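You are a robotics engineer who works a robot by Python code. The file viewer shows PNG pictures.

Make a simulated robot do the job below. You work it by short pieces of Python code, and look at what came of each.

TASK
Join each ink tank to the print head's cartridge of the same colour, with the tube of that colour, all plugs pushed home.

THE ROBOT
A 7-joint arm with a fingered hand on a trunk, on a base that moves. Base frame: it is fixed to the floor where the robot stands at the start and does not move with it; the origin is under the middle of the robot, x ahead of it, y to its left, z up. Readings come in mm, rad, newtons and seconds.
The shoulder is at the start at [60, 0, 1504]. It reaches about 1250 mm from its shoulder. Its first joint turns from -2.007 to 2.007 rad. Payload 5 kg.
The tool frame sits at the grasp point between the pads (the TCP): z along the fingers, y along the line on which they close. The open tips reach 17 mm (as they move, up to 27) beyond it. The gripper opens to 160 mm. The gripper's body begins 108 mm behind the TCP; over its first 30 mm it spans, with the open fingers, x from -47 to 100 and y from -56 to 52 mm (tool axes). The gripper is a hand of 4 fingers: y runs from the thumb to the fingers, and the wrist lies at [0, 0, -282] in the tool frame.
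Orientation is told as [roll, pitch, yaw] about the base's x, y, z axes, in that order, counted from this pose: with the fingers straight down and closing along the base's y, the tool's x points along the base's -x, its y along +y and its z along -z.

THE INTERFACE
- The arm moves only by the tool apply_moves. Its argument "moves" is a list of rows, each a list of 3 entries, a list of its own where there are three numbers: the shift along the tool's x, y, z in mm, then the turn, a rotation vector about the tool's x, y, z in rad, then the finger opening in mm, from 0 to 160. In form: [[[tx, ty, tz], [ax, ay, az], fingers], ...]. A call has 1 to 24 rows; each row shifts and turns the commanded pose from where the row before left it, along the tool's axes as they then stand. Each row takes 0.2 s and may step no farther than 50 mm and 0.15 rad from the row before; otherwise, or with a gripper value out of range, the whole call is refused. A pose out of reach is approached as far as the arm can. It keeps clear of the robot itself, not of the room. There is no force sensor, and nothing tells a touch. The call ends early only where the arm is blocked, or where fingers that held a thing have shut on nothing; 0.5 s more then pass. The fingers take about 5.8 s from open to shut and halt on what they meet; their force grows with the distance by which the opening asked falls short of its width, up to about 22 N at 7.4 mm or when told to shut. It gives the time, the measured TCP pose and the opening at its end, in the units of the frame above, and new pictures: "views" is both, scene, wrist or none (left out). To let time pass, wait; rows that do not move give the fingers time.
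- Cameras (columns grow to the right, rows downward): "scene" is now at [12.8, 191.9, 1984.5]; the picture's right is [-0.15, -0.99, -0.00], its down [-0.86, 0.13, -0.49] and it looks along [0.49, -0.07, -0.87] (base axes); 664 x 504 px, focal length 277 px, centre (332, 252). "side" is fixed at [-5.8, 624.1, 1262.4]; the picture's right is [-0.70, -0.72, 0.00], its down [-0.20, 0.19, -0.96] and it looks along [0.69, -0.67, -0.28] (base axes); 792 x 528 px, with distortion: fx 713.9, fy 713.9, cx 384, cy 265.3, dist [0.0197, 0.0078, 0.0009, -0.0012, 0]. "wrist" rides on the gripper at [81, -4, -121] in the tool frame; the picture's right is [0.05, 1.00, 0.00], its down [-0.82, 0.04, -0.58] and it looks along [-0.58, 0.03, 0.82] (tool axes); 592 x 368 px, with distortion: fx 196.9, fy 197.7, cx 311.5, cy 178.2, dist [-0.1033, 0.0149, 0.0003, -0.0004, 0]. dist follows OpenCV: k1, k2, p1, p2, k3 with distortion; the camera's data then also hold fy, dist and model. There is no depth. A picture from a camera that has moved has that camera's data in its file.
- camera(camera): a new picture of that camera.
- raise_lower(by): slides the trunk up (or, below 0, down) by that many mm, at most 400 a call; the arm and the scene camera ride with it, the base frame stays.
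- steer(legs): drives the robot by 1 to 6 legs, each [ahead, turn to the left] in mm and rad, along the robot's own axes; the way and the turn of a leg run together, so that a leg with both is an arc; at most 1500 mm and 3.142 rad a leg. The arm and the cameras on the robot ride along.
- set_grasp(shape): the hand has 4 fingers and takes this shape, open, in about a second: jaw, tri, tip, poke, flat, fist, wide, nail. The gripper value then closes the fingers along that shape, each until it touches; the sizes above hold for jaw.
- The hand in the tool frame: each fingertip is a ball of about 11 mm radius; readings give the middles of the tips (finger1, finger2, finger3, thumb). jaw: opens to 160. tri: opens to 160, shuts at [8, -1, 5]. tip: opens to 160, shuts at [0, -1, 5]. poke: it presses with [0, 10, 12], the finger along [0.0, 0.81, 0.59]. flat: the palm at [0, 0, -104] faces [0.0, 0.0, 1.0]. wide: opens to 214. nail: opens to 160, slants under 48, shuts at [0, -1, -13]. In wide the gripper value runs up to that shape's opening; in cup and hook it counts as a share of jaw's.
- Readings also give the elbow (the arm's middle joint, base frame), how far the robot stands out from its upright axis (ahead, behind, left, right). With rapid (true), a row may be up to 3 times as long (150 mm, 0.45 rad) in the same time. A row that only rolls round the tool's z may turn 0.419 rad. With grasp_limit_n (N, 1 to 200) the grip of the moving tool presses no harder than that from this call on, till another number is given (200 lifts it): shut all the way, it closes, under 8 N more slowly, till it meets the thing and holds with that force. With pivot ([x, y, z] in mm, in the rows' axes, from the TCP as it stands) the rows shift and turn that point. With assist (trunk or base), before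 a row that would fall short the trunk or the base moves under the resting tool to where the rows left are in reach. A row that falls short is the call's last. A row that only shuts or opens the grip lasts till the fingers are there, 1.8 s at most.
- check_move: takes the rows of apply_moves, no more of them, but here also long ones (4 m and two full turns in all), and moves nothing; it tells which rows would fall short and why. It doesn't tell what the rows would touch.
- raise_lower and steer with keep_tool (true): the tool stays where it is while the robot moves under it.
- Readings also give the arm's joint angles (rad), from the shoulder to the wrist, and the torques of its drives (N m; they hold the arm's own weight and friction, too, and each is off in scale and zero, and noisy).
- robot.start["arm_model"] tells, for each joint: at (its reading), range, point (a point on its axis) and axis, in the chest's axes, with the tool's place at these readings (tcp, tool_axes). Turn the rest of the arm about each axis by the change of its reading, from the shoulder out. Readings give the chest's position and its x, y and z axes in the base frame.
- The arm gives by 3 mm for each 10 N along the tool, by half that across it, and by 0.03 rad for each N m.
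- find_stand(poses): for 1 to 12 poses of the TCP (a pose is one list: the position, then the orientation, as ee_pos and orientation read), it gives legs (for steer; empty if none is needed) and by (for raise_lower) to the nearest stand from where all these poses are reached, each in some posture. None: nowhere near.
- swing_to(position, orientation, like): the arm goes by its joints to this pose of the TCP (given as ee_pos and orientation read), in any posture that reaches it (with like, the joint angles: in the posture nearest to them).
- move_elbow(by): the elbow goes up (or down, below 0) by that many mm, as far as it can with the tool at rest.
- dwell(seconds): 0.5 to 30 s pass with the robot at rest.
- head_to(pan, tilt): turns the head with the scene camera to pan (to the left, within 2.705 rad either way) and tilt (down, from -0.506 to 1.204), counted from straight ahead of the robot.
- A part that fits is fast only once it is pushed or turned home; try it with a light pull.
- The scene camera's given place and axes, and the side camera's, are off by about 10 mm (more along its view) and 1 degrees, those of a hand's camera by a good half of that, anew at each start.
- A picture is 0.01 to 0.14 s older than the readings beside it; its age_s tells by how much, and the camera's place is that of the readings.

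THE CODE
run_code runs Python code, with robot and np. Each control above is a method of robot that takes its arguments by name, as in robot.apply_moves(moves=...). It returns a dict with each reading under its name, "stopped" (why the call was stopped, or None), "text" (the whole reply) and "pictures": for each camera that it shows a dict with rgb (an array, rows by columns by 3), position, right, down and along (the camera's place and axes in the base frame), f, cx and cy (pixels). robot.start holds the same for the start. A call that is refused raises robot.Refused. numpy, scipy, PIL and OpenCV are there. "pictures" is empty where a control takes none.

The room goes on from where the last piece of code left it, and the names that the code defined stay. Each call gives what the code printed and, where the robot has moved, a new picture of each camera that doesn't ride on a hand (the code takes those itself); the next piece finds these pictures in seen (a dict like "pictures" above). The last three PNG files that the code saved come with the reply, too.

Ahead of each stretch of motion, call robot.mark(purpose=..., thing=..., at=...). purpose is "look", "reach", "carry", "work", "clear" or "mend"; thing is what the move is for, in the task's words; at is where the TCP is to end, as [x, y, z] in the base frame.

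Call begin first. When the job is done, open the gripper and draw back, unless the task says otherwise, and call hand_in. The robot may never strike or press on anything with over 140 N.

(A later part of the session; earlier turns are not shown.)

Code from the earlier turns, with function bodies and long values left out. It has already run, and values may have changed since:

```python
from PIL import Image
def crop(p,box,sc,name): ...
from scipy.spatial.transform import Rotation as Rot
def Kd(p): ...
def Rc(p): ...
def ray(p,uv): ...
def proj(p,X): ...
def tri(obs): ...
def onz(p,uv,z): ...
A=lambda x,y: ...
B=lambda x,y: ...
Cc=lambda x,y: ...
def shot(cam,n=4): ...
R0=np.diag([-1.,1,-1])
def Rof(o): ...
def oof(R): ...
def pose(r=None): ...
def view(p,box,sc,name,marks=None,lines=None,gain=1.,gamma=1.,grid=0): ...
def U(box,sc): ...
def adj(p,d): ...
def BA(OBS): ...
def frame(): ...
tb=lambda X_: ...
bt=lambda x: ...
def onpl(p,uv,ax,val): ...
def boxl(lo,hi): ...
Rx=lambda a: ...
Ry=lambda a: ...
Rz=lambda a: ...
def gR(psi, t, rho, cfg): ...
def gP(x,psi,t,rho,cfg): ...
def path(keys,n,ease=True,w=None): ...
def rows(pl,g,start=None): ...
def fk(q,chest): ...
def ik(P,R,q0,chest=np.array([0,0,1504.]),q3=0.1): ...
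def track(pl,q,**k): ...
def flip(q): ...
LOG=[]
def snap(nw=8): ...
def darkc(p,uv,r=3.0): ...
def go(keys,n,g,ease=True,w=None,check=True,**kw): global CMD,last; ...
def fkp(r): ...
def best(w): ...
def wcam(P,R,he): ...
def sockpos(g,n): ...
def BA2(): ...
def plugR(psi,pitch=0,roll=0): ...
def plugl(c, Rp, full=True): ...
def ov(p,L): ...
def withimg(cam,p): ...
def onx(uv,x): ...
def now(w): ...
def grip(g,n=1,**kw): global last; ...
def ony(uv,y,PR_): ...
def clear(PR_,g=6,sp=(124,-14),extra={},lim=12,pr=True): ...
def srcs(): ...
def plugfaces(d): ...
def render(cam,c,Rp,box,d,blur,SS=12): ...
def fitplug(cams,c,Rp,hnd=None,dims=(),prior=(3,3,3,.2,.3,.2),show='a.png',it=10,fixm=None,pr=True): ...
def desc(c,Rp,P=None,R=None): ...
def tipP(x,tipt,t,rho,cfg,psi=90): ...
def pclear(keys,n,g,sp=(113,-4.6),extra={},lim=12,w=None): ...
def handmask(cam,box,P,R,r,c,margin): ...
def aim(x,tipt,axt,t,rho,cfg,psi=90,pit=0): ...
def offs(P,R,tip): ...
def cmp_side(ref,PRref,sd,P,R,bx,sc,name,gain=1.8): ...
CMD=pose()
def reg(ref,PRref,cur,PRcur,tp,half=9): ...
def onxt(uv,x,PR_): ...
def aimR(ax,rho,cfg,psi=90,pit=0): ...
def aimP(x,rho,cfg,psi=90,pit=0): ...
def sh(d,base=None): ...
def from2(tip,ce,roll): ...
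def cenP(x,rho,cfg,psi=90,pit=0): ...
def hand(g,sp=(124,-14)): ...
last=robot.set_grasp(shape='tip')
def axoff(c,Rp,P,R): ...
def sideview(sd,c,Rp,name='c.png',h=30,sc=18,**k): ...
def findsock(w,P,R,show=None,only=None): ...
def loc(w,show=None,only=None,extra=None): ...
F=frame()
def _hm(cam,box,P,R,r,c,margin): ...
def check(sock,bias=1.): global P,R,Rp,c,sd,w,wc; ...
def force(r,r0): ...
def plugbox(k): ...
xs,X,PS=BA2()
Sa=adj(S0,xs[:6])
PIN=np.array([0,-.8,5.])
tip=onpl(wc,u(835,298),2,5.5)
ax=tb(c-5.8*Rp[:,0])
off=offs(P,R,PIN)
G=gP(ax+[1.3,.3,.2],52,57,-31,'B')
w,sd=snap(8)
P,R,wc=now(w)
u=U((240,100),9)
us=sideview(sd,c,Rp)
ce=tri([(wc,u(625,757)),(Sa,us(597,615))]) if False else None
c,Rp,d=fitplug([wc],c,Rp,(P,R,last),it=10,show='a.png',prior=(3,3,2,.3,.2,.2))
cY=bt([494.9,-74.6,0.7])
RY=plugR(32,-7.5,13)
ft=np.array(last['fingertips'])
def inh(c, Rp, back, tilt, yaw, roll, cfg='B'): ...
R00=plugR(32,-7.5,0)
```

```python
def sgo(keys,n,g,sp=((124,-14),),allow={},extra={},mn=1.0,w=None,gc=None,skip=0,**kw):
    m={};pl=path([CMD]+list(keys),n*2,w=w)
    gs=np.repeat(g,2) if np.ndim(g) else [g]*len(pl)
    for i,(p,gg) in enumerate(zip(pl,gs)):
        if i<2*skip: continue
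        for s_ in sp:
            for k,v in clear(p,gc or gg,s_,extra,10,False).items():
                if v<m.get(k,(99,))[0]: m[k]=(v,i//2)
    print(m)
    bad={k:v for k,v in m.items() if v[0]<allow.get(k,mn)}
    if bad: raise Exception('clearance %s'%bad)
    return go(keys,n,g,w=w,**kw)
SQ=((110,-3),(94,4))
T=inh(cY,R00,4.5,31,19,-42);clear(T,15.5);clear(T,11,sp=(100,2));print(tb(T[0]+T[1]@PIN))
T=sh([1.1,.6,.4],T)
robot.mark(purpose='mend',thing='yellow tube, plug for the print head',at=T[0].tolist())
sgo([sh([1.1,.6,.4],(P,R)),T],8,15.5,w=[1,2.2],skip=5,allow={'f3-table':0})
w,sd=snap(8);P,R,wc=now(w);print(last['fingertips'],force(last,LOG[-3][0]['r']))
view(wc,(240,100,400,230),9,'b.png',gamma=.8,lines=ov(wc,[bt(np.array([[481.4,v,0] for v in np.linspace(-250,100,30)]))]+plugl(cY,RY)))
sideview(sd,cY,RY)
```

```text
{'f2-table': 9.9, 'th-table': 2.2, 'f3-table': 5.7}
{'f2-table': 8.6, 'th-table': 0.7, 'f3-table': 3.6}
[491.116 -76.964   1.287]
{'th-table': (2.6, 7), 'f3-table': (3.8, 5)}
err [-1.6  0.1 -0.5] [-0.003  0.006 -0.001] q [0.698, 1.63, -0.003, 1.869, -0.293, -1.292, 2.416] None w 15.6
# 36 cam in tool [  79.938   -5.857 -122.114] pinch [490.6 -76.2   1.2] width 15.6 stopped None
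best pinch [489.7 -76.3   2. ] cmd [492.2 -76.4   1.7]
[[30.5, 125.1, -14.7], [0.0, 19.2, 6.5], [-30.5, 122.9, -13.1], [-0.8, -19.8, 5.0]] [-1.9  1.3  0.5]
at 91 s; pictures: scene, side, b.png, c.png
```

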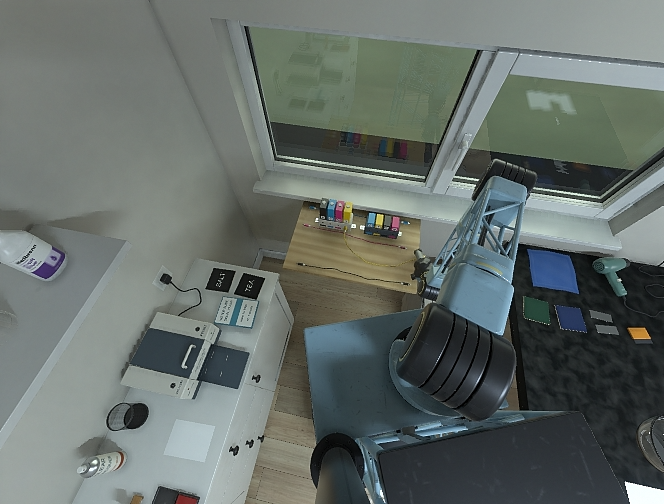

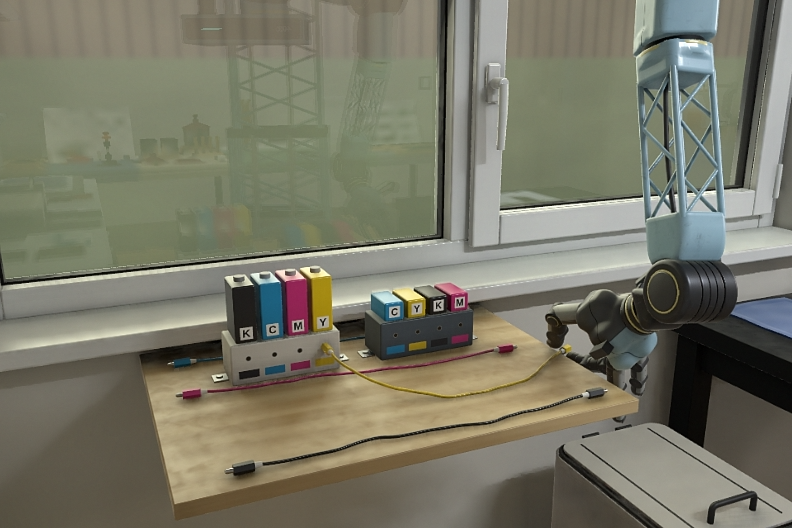

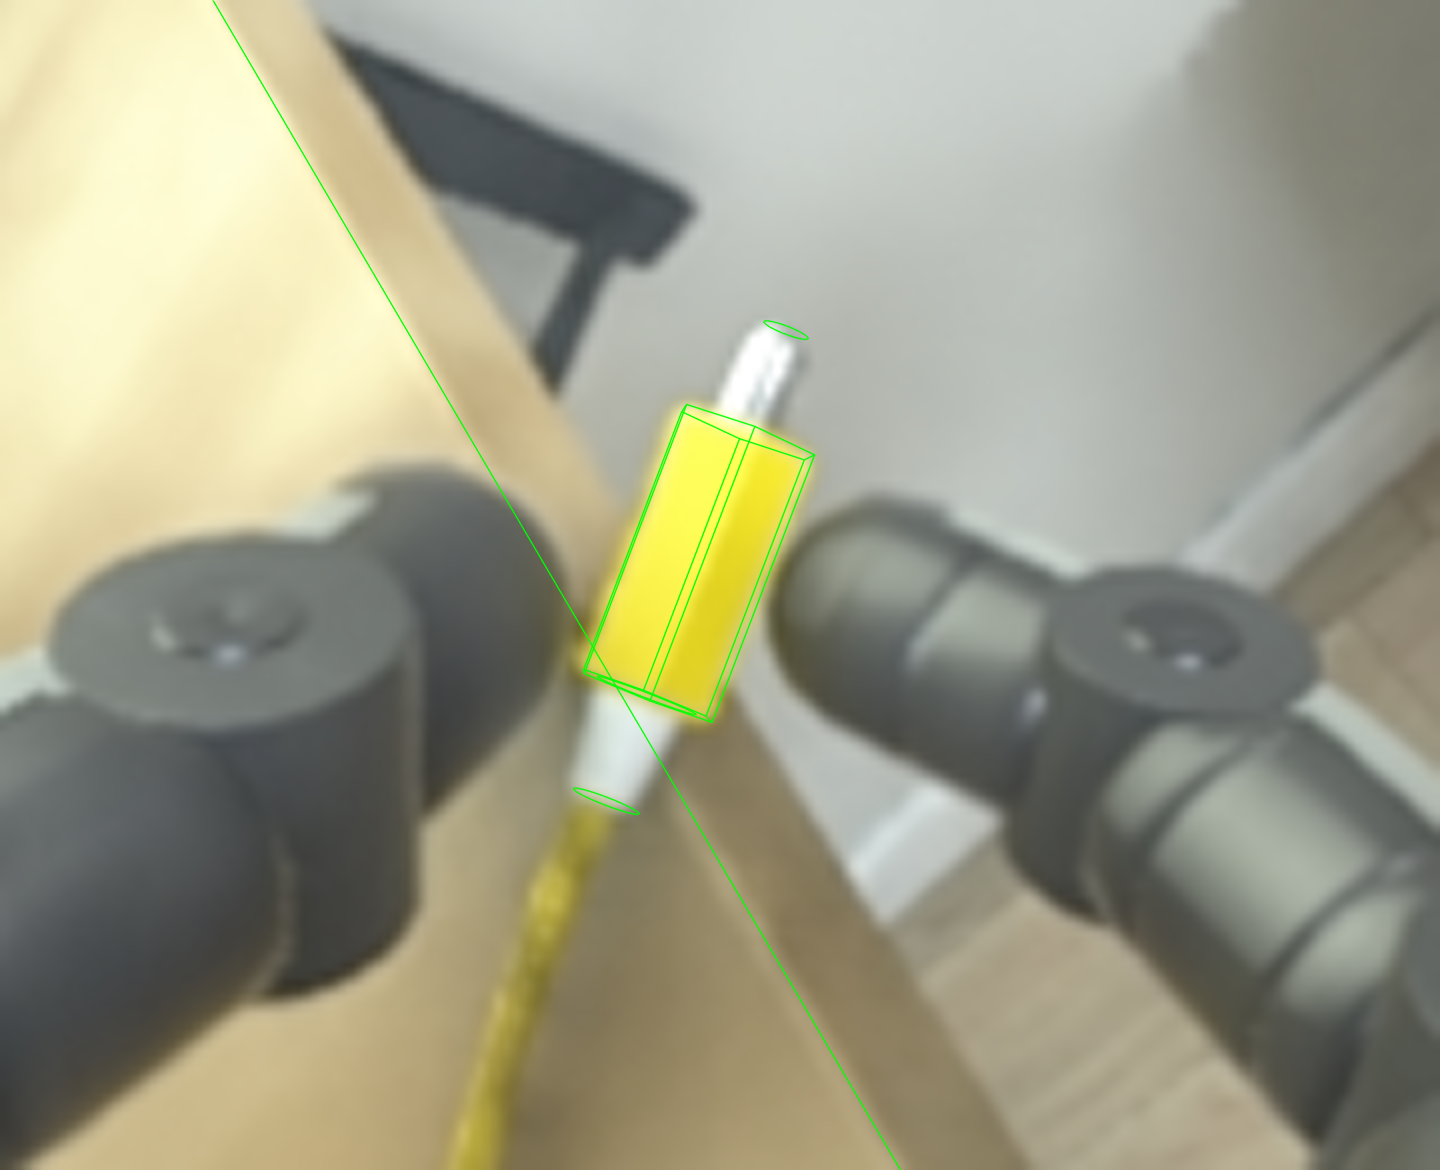

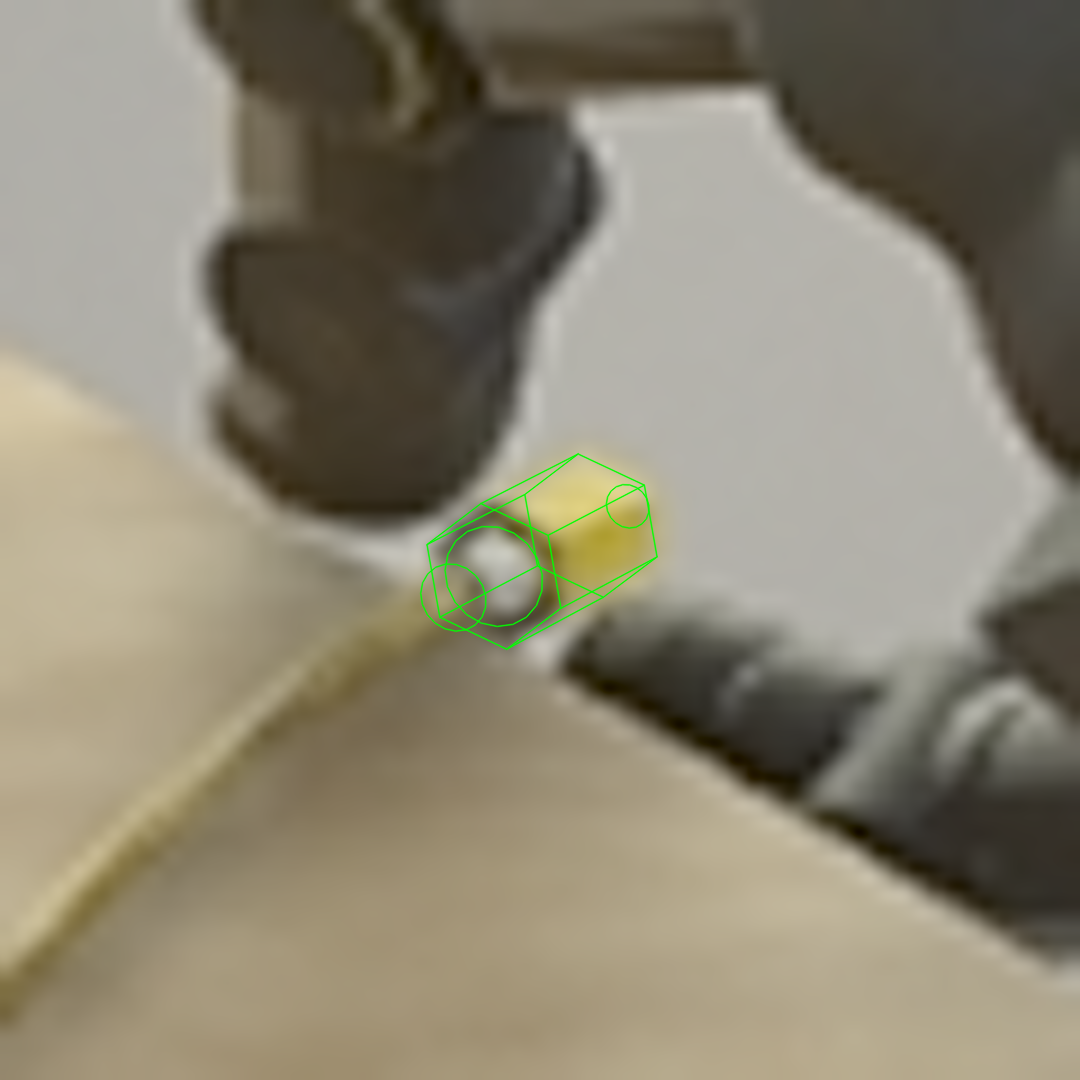

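```python
c,Rp,d=fitplug([wc,withimg(Sa,sd)],cY,RY,(P,R,last),it=10,show=None,prior=(3,3,2,.3,.2,.2));desc(c,Rp,P,R);axoff(c,Rp,P,R)
def axv(c,Rp,P,R):
    ft=np.array(last['fingertips']);m=np.array([0,(ft[1,1]+ft[3,1])/2+1,5.1]);a=R.T@Rp[:,0];d=R.T@(c-P)-m
    up=np.cross(a,[0,1,0]);up/=np.linalg.norm(up);up*=-np.sign(up[2]);return d@a,d@up,d[1]
b_,o_,s_=axv(c,Rp,P,R)
assert abs(o_)<1.6 and 3<b_<6.2
robot.mark(purpose='reach',thing='yellow tube, plug for the print head',at=CMD[0].tolist())
grip(7.5)
w,sd=snap(8);P,R,wc=now(w)
a=R.T@Rp[:,0];a[1]=0;a/=np.linalg.norm(a);Rn=Rot.align_vectors([R@a],[Rp[:,0]])[0].as_matrix()@Rp
c,Rp,d=fitplug([wc,withimg(Sa,sd)],P+R@(PIN+5*a),Rn,(P,R,last),it=10,show='a.png');desc(c,Rp,P,R);axoff(c,Rp,P,R)
```

```text
cost 1295.7 3297 px [968, 129] dx [-0.234  0.795 -0.264  0.175  0.056  0.006] sd [0.026 0.036 0.063 0.007 0.004 0.002]
plug [494.25 -74.02   0.65] tip [511.51 -62.67  -3.15] psi 33.3 pitch -10.4 roll 22.9
  in tool [3.85 1.62 7.63] tip [20.09  8.78 18.85] tilt 32.3 yaw 19.9
  pinch is 4.6 behind the middle; plug axis 0.1 deeper (+) than the pads; side 0.9
w 12.4 None [[30.1, 114.8, -6.5], [-0.4, 13.7, 5.3], [-29.7, 110.8, -3.9], [0.1, -15.9, 3.7]] [4.08, -40.74, 2.63, 1.66, -1.08, -1.69, -0.58]
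# 37 cam in tool [  80.324   -5.473 -122.347] pinch [490.3 -76.2   1.3] width 12.4 stopped None
best pinch [489.9 -76.6   2. ] cmd [492.2 -76.4   1.7]
cost 1075.1 2721 px [815, 90] dx [ 0.95  -0.746 -0.476  0.034 -0.006 -0.05 ] sd [0.026 0.035 0.087 0.011 0.006 0.002]
plug [494.19 -72.48   1.51] tip [508.86 -57.47   2.23] psi 45.6 pitch 2.0 roll 26.3
  in tool [4.77 0.06 8.57] tip [22.27  1.02 20.13] tilt 33.4 yaw 2.6
  pinch is 5.9 behind the middle; plug axis -0.3 deeper (+) than the pads; side 0.2
at 93 s; pictures: scene, side, a.png
```

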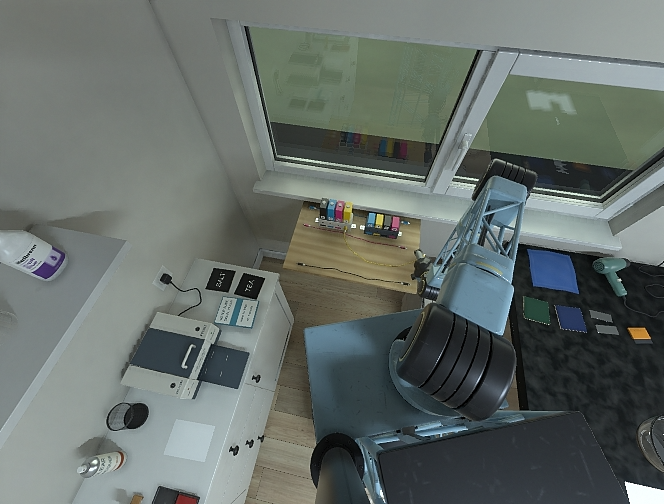

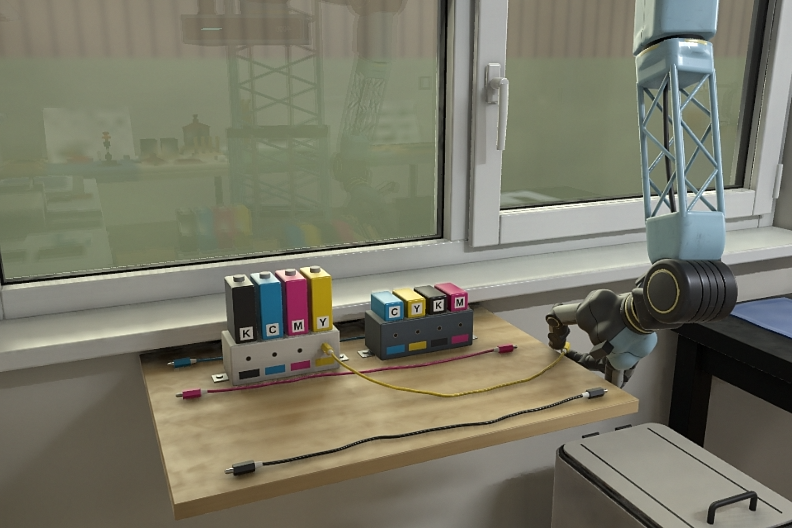

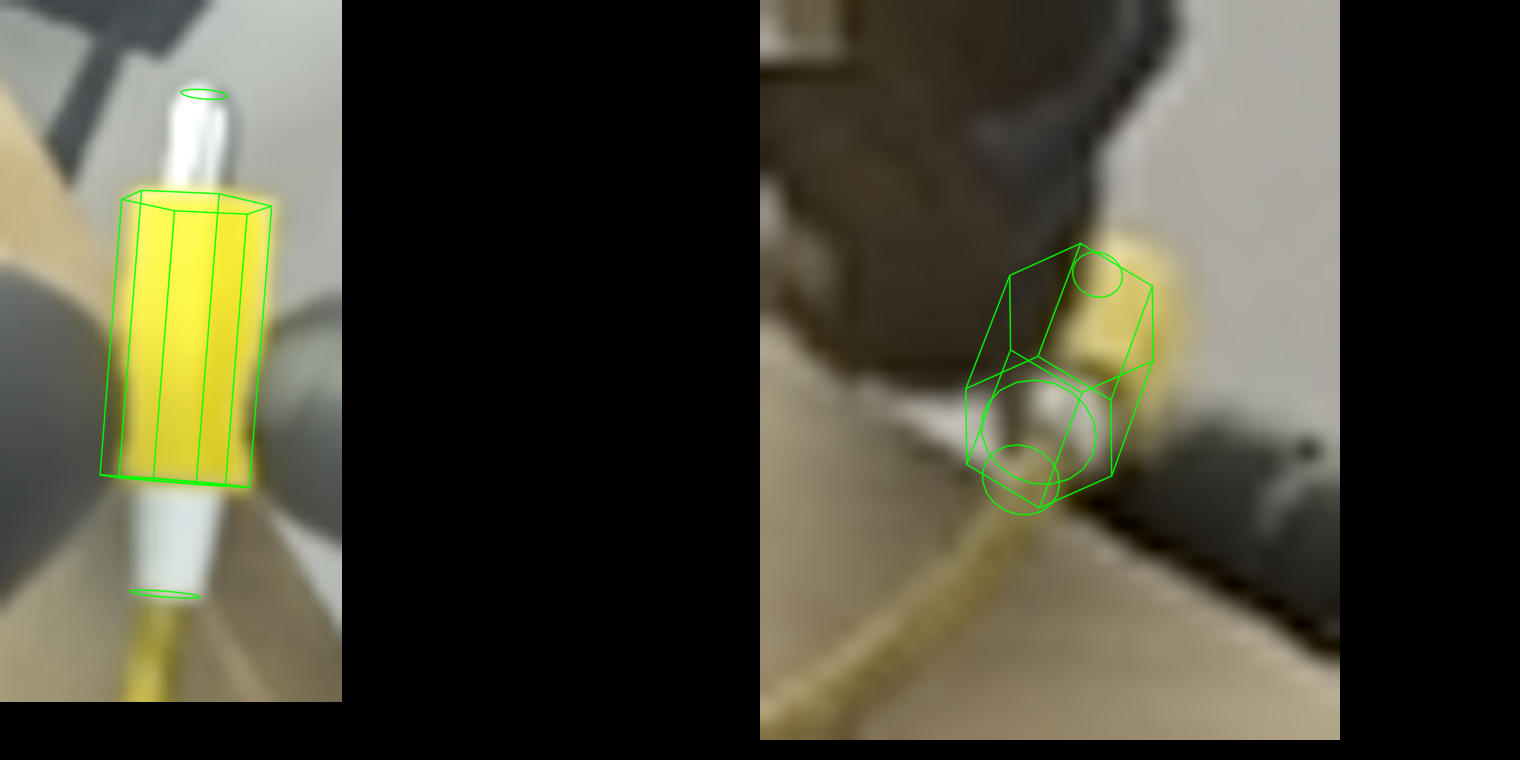

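```python
CT=R.T@(c-P);RT=R.T@Rp
K=[cenP([497,-76,25],-28,'B',50),cenP([465,-80,60],5,'B',62),cenP([360,-75,58],28,'B',80),aimP([267.6+1.5,-25,39.7],36,'B')]
robot.mark(purpose='carry',thing='yellow tube, plug for the print head',at=K[-1][0].tolist())
sgo(K,22,7.5,sp=SQ,gc=11,allow={'th-table':0})
w,sd=snap(8);P,R,wc=loc(w,'c.png');print(last['fingertips'])
c,Rp,d=fitplug([wc,withimg(Sa,sd)],P+R@CT,R@RT,(P,R,last),it=10,show='a.png');desc(c,Rp,P,R);axoff(c,Rp,P,R)
view(wc,(0,0,592,368),2.6,'b.png',gamma=.8);
```

```text
{'f2-table': (10.0, 0), 'th-table': (2.8, 0), 'f3-table': (5.7, 0)}
err [0.2 0.  0.9] [ 0.001 -0.    -0.   ] q [-0.771, 1.698, -0.668, 1.751, 0.981, -0.129, 1.515] None w 11.5
# 38 cam in tool [  79.664   -5.532 -120.078] pinch [268.7 -52.   40.6] width 11.5 stopped None
loc [ 0.2    1.046  0.704 -0.     0.     0.   ] {'hC': [0.03, -0.01], 'hY': [-0.05, -0.04], 'hK': [0.06, 0.0]}
[[30.1, 94.2, 4.0], [-0.7, 14.4, 5.9], [-29.7, 94.8, 4.3], [0.1, -15.9, 3.7]]
cost 830.2 2583 px [806, 53] dx [-0.132 -0.476  0.051 -0.178  0.014  0.014] sd [0.032 0.044 0.107 0.014 0.005 0.002]
plug [269.28 -45.99  40.3 ] tip [269.39 -24.99  39.92] psi 89.7 pitch -1.1 roll -61.9
  in tool [4.74 0.49 8.33] tip [22.04  1.29 20.21] tilt 34.4 yaw 2.2
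  pinch is 5.7 behind the middle; plug axis 0.0 deeper (+) than the pads; side 0.2
at 98 s; pictures: scene, side, c.png, a.png, b.png
```

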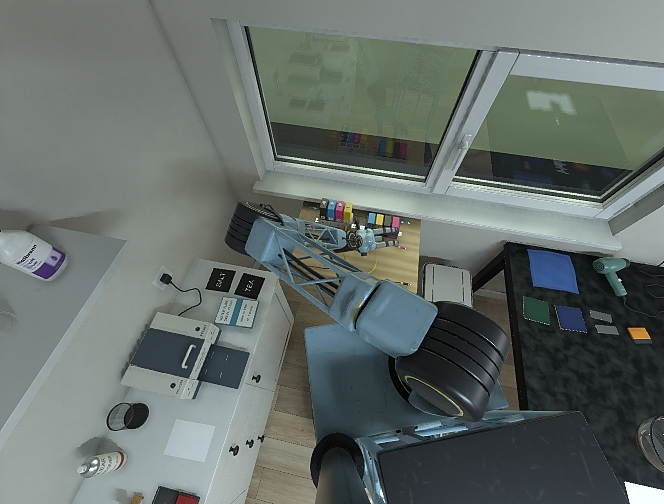

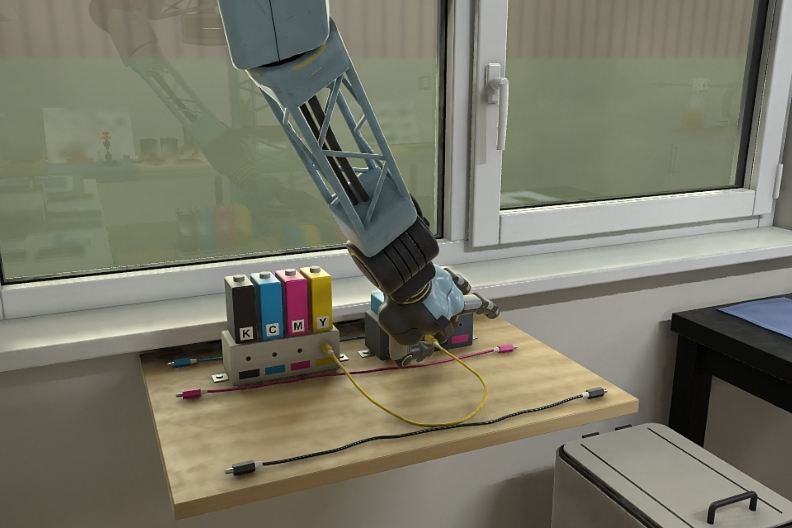

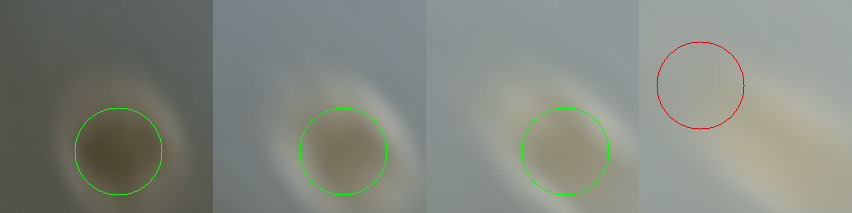

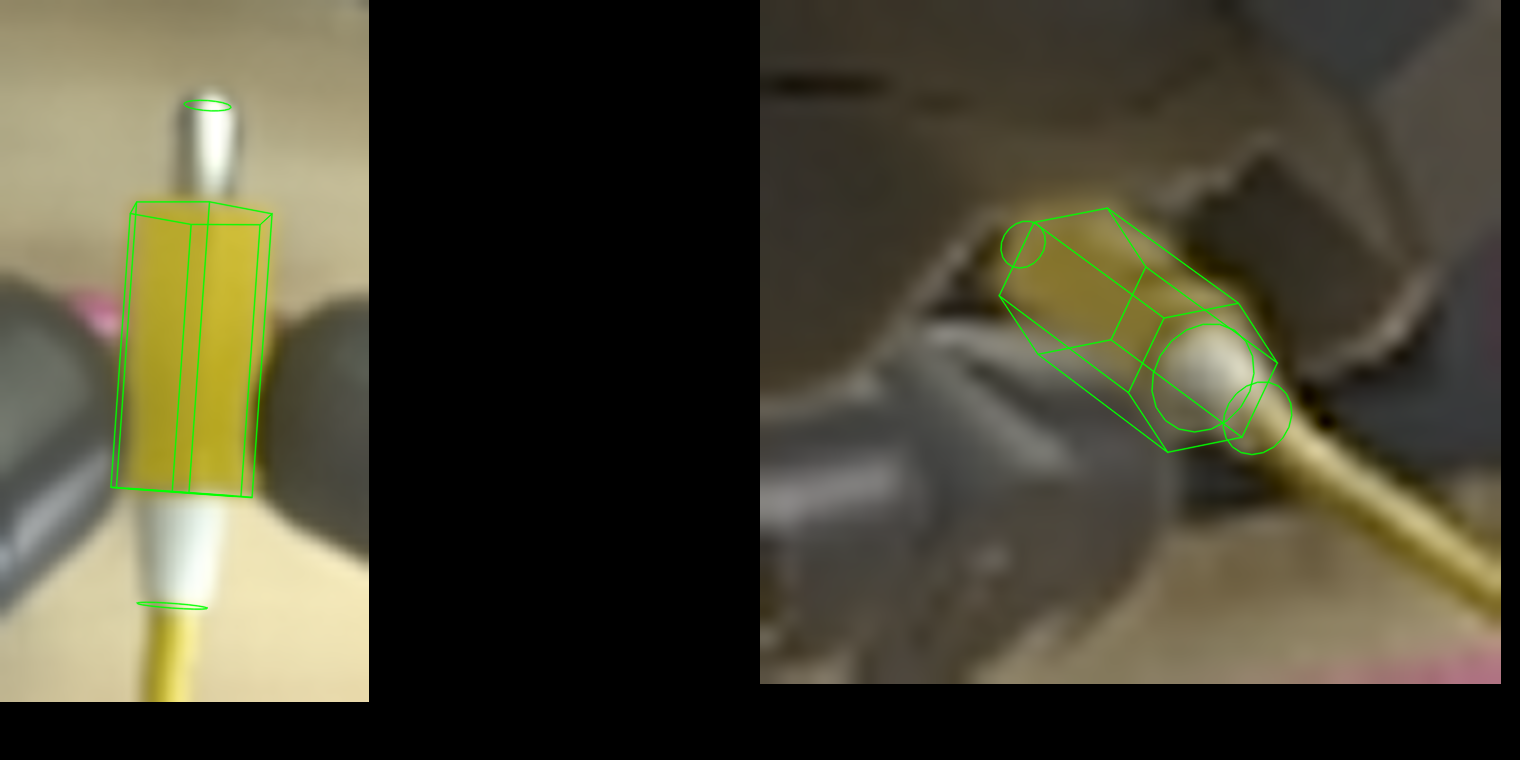

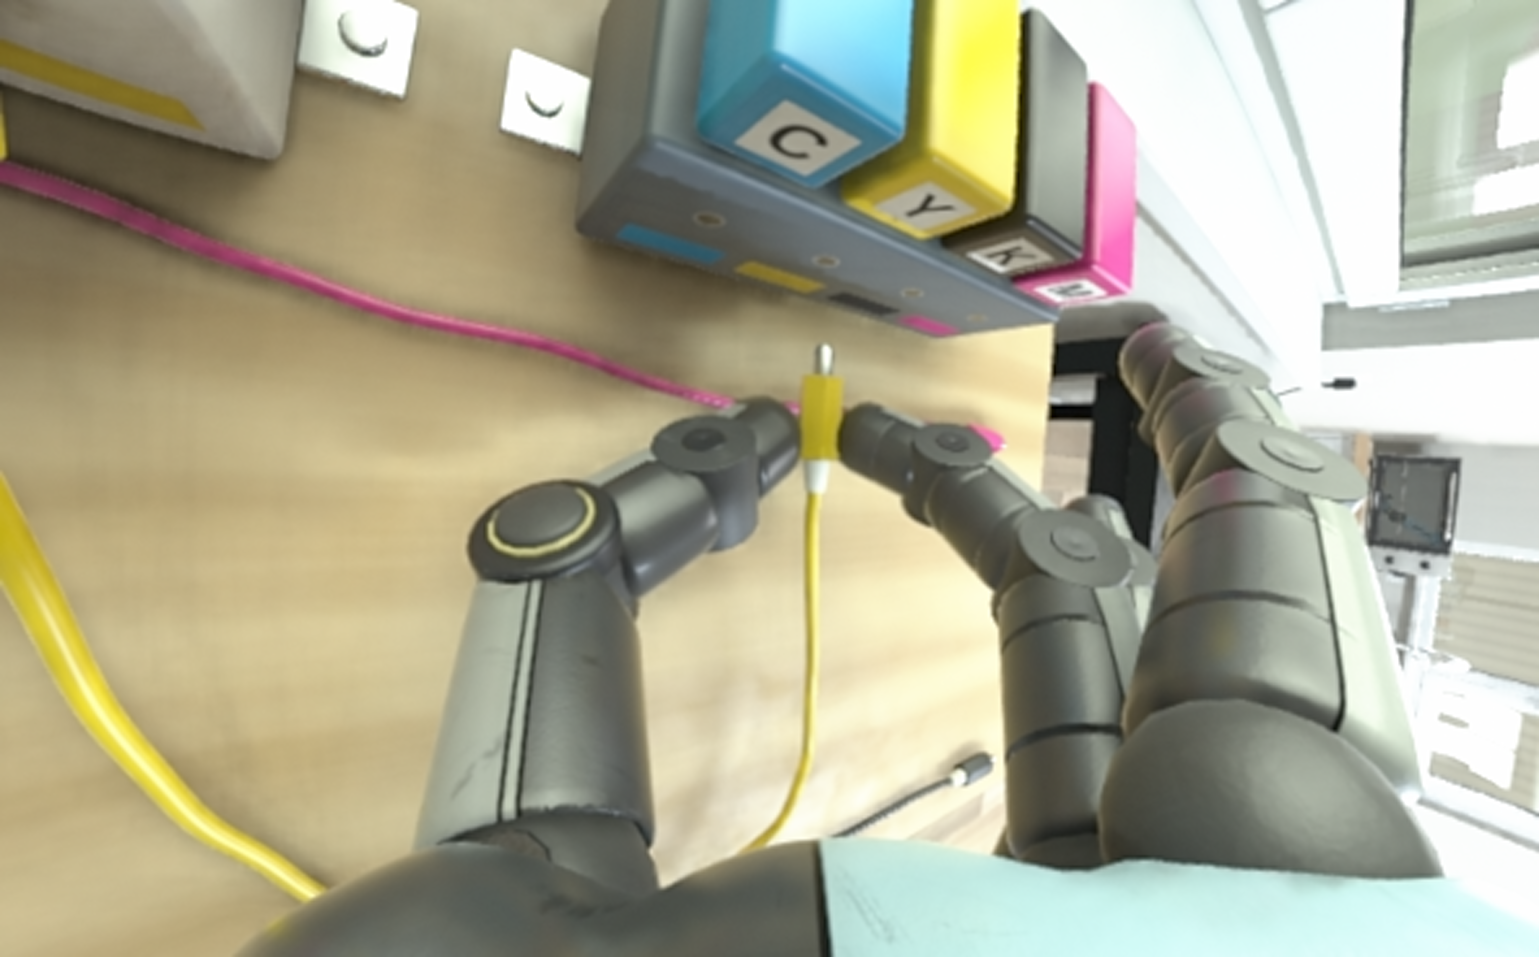

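```python
print(tb(np.array(last['elbow'])))
CT=R.T@(c-P);RT=R.T@Rp
OFF=offs(P,R,CT+21*RT[:,0]);print(OFF)
S=tb(X['hY'])
G=aimP(S+[0,-5,0]+OFF,36,'B')
robot.mark(purpose='carry',thing='yellow tube, plug for the print head',at=G[0].tolist())
clear(aimP(S+[0,9.5,0],36,'B'),11,(94,4));clear(aimP(S+[0,9.5,0],36,'B'),11,(85,6))
sgo([G],5,7.5,sp=SQ,gc=11)
w,sd=snap(8);P,R,wc=loc(w,'c.png');print(last['fingertips'])
c,Rp,d=fitplug([wc,withimg(Sa,sd)],P+R@CT,R@RT,(P,R,last),it=10,show='a.png');desc(c,Rp,P,R);axoff(c,Rp,P,R);print(S)
view(wc,(250,80,390,200),9,'b.png',gamma=.8,marks=proj(wc,[X[k] for k in ('hC','hY','hK','hM')]));
```

```text
[ -64.284 -434.714  590.883]
[ 0.05  -0.145 -0.211]
{'f2-headbase': 4.8, 'th-headbase': 5.2, 'f1-carts': 3.6}
{'f2-headbase': 4.8, 'th-headbase': 5.2, 'f1-carts': -3.0}
{'f1-carts': (5.5, 4)}
err [ 0.3  0.9 -0.3] [ 0.005 -0.001 -0.002] q [-0.759, 1.717, -0.691, 1.712, 0.99, -0.12, 1.51] None w 11.6
# 39 cam in tool [  78.419   -5.392 -122.001] pinch [267.  -30.8  38.6] width 11.6 stopped None
no sockets
[[30.1, 94.2, 4.0], [-0.7, 14.4, 5.9], [-29.7, 94.8, 4.3], [0.1, -15.9, 3.7]]
cost 778.1 2553 px [803, 46] dx [-0.249 -0.102 -0.086 -0.06   0.045  0.045] sd [0.039 0.068 0.122 0.015 0.006 0.003]
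plug [267.5  -27.01  38.08] tip [267.89  -6.05  36.77] psi 88.9 pitch -3.6 roll -64.9
  in tool [4.51 0.61 8.22] tip [21.07  1.02 21.13] tilt 38.0 yaw 1.1
  pinch is 5.5 behind the middle; plug axis 0.3 deeper (+) than the pads; side 0.4
[267.591   0.35   39.681]
at 99 s; pictures: scene, side, c.png, a.png, b.png
```

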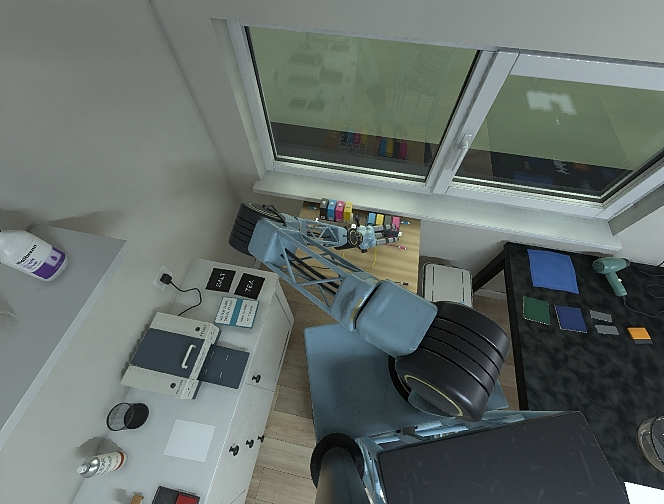

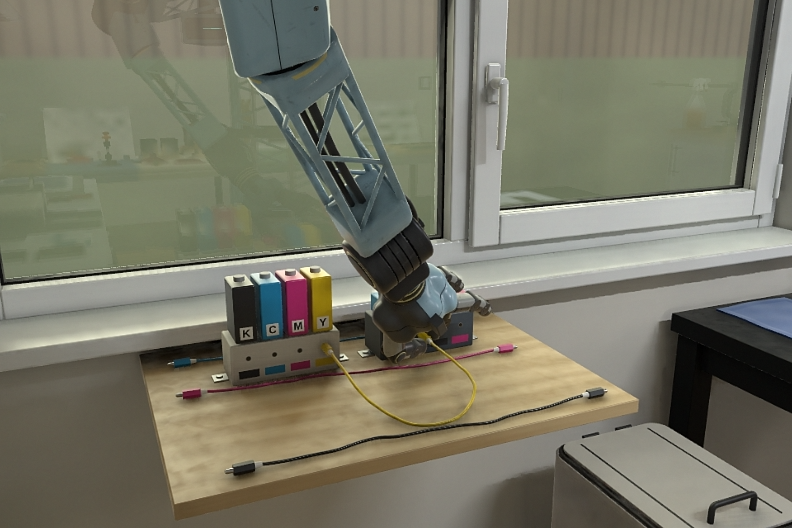

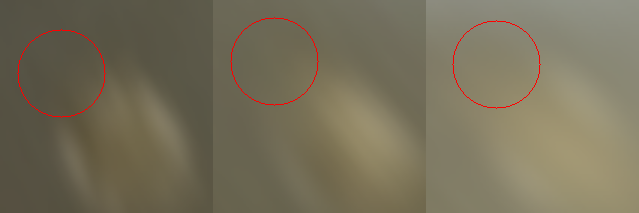

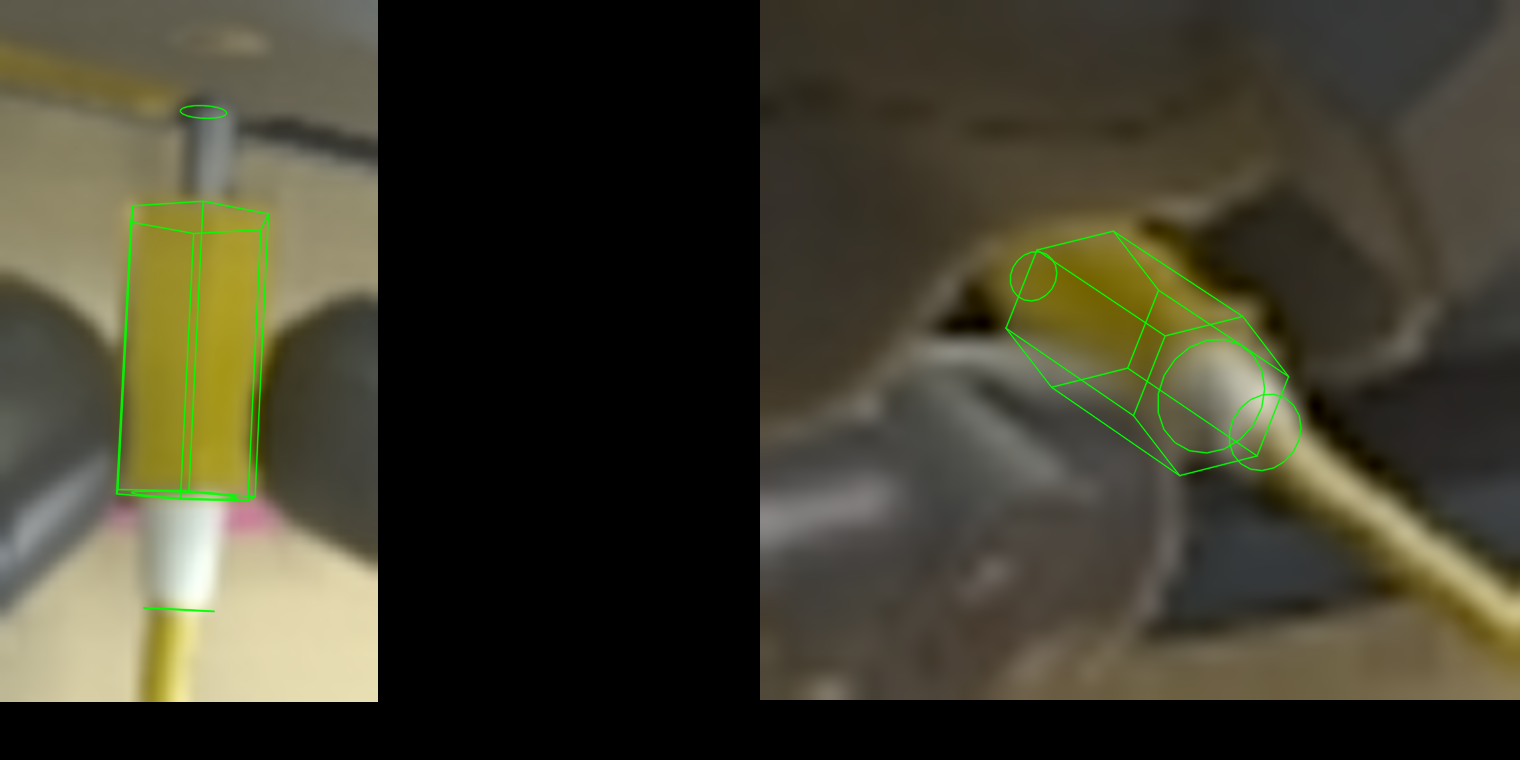

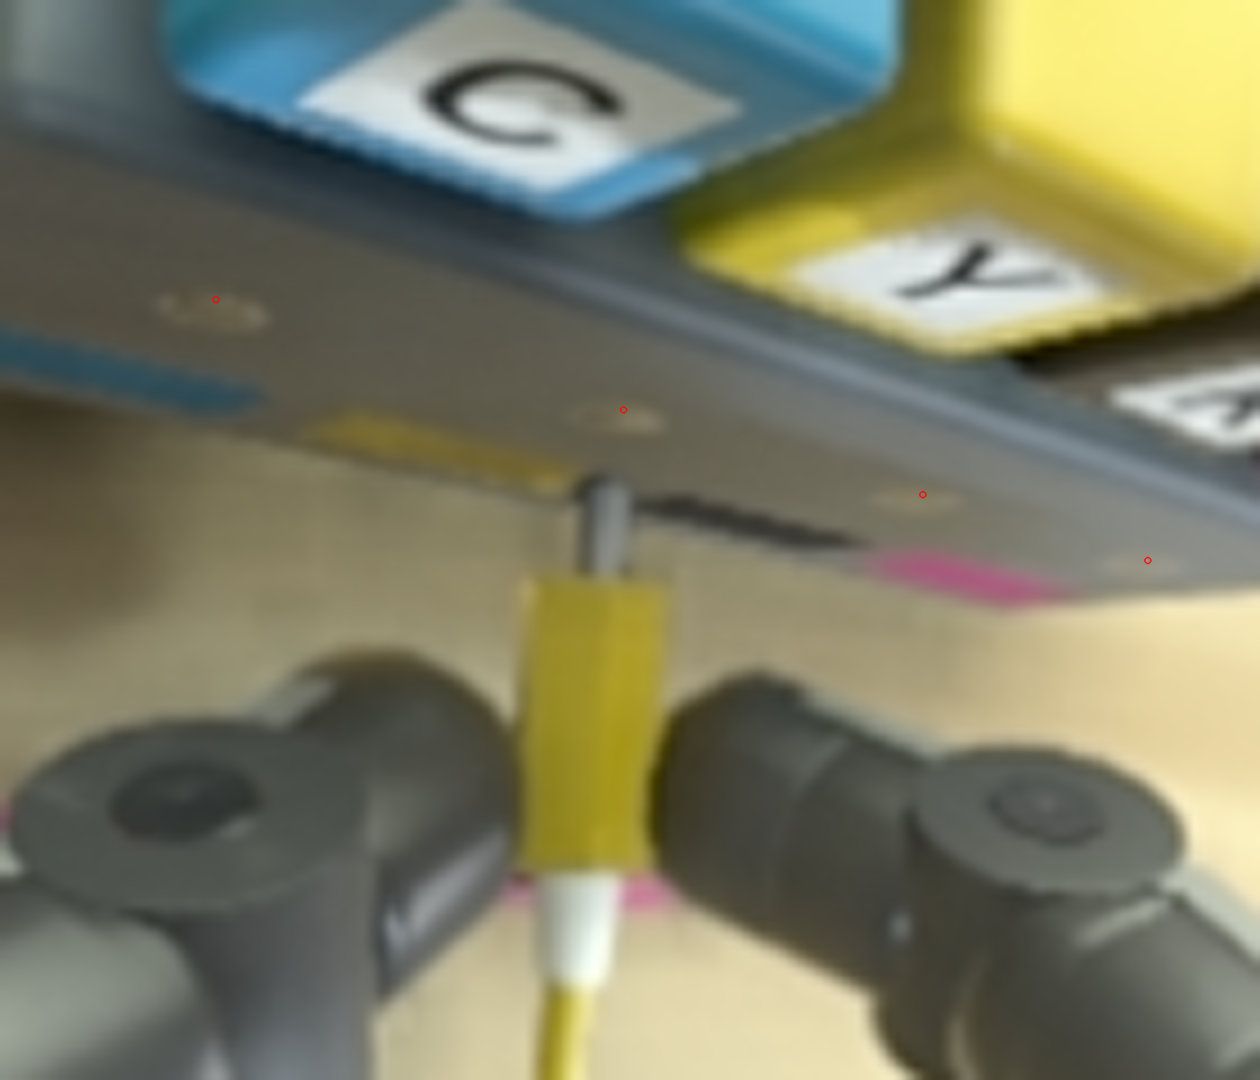

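```python
u=U((250,80),9)
P,R,wc=loc(w,extra={'hC':u(214,313),'hY':u(618,418),'hK':u(916,499),'hM':u(1143,566)})
print('unmoved: tip',tb(P+R@(CT+21*RT[:,0])))
sd=shot('side',12);sd['r']=w['r']
c0_=P+R@CT;R0_=R@RT
q=proj(Sa,c0_)[0];box=(q[0]-14,q[1]-12,q[0]+22,q[1]+18)
a=view(withimg(Sa,sd),box,22,None,gamma=.6);b=view(withimg(Sa,sd),box,22,None,gamma=.6,lines=ov(Sa,plugl(c0_,R0_)))
ct=X['tY']-11.8*F[:,1];q=proj(Sa,ct)[0];box=(q[0]-14,q[1]-12,q[0]+22,q[1]+18)
a2=view(withimg(Sa,sd),box,22,None,gamma=.6);b2=view(withimg(Sa,sd),box,22,None,gamma=.6,lines=ov(Sa,plugl(ct,plugR(90,0,0))))
Image.fromarray(np.vstack([np.hstack([a,b]),np.hstack([a2,b2])])).save('a.png')
Image.fromarray(np.hstack([view(LOG[i][0],(300,125,335,200),13,None,gamma=.8) for i in(37,38,39)])).save('b.png')
s0=LOG[36][1];q=proj(Sa,X['hY'])[0];view(withimg(Sa,s0),(q[0]-30,q[1]-15,q[0]+50,q[1]+15),16,'c.png',marks=proj(Sa,[X[k] for k in('hC','hY','hK','hM')]));
```

```text
loc [-0.339  0.515  0.965 -0.    -0.     0.001] {'hC': [-0.09, -0.23], 'hY': [0.09, 0.05], 'hK': [0.13, 0.25], 'hM': [-0.12, -0.04]}
unmoved: tip [267.022  -5.247  38.956]
at 99 s; pictures: a.png, b.png, c.png
```

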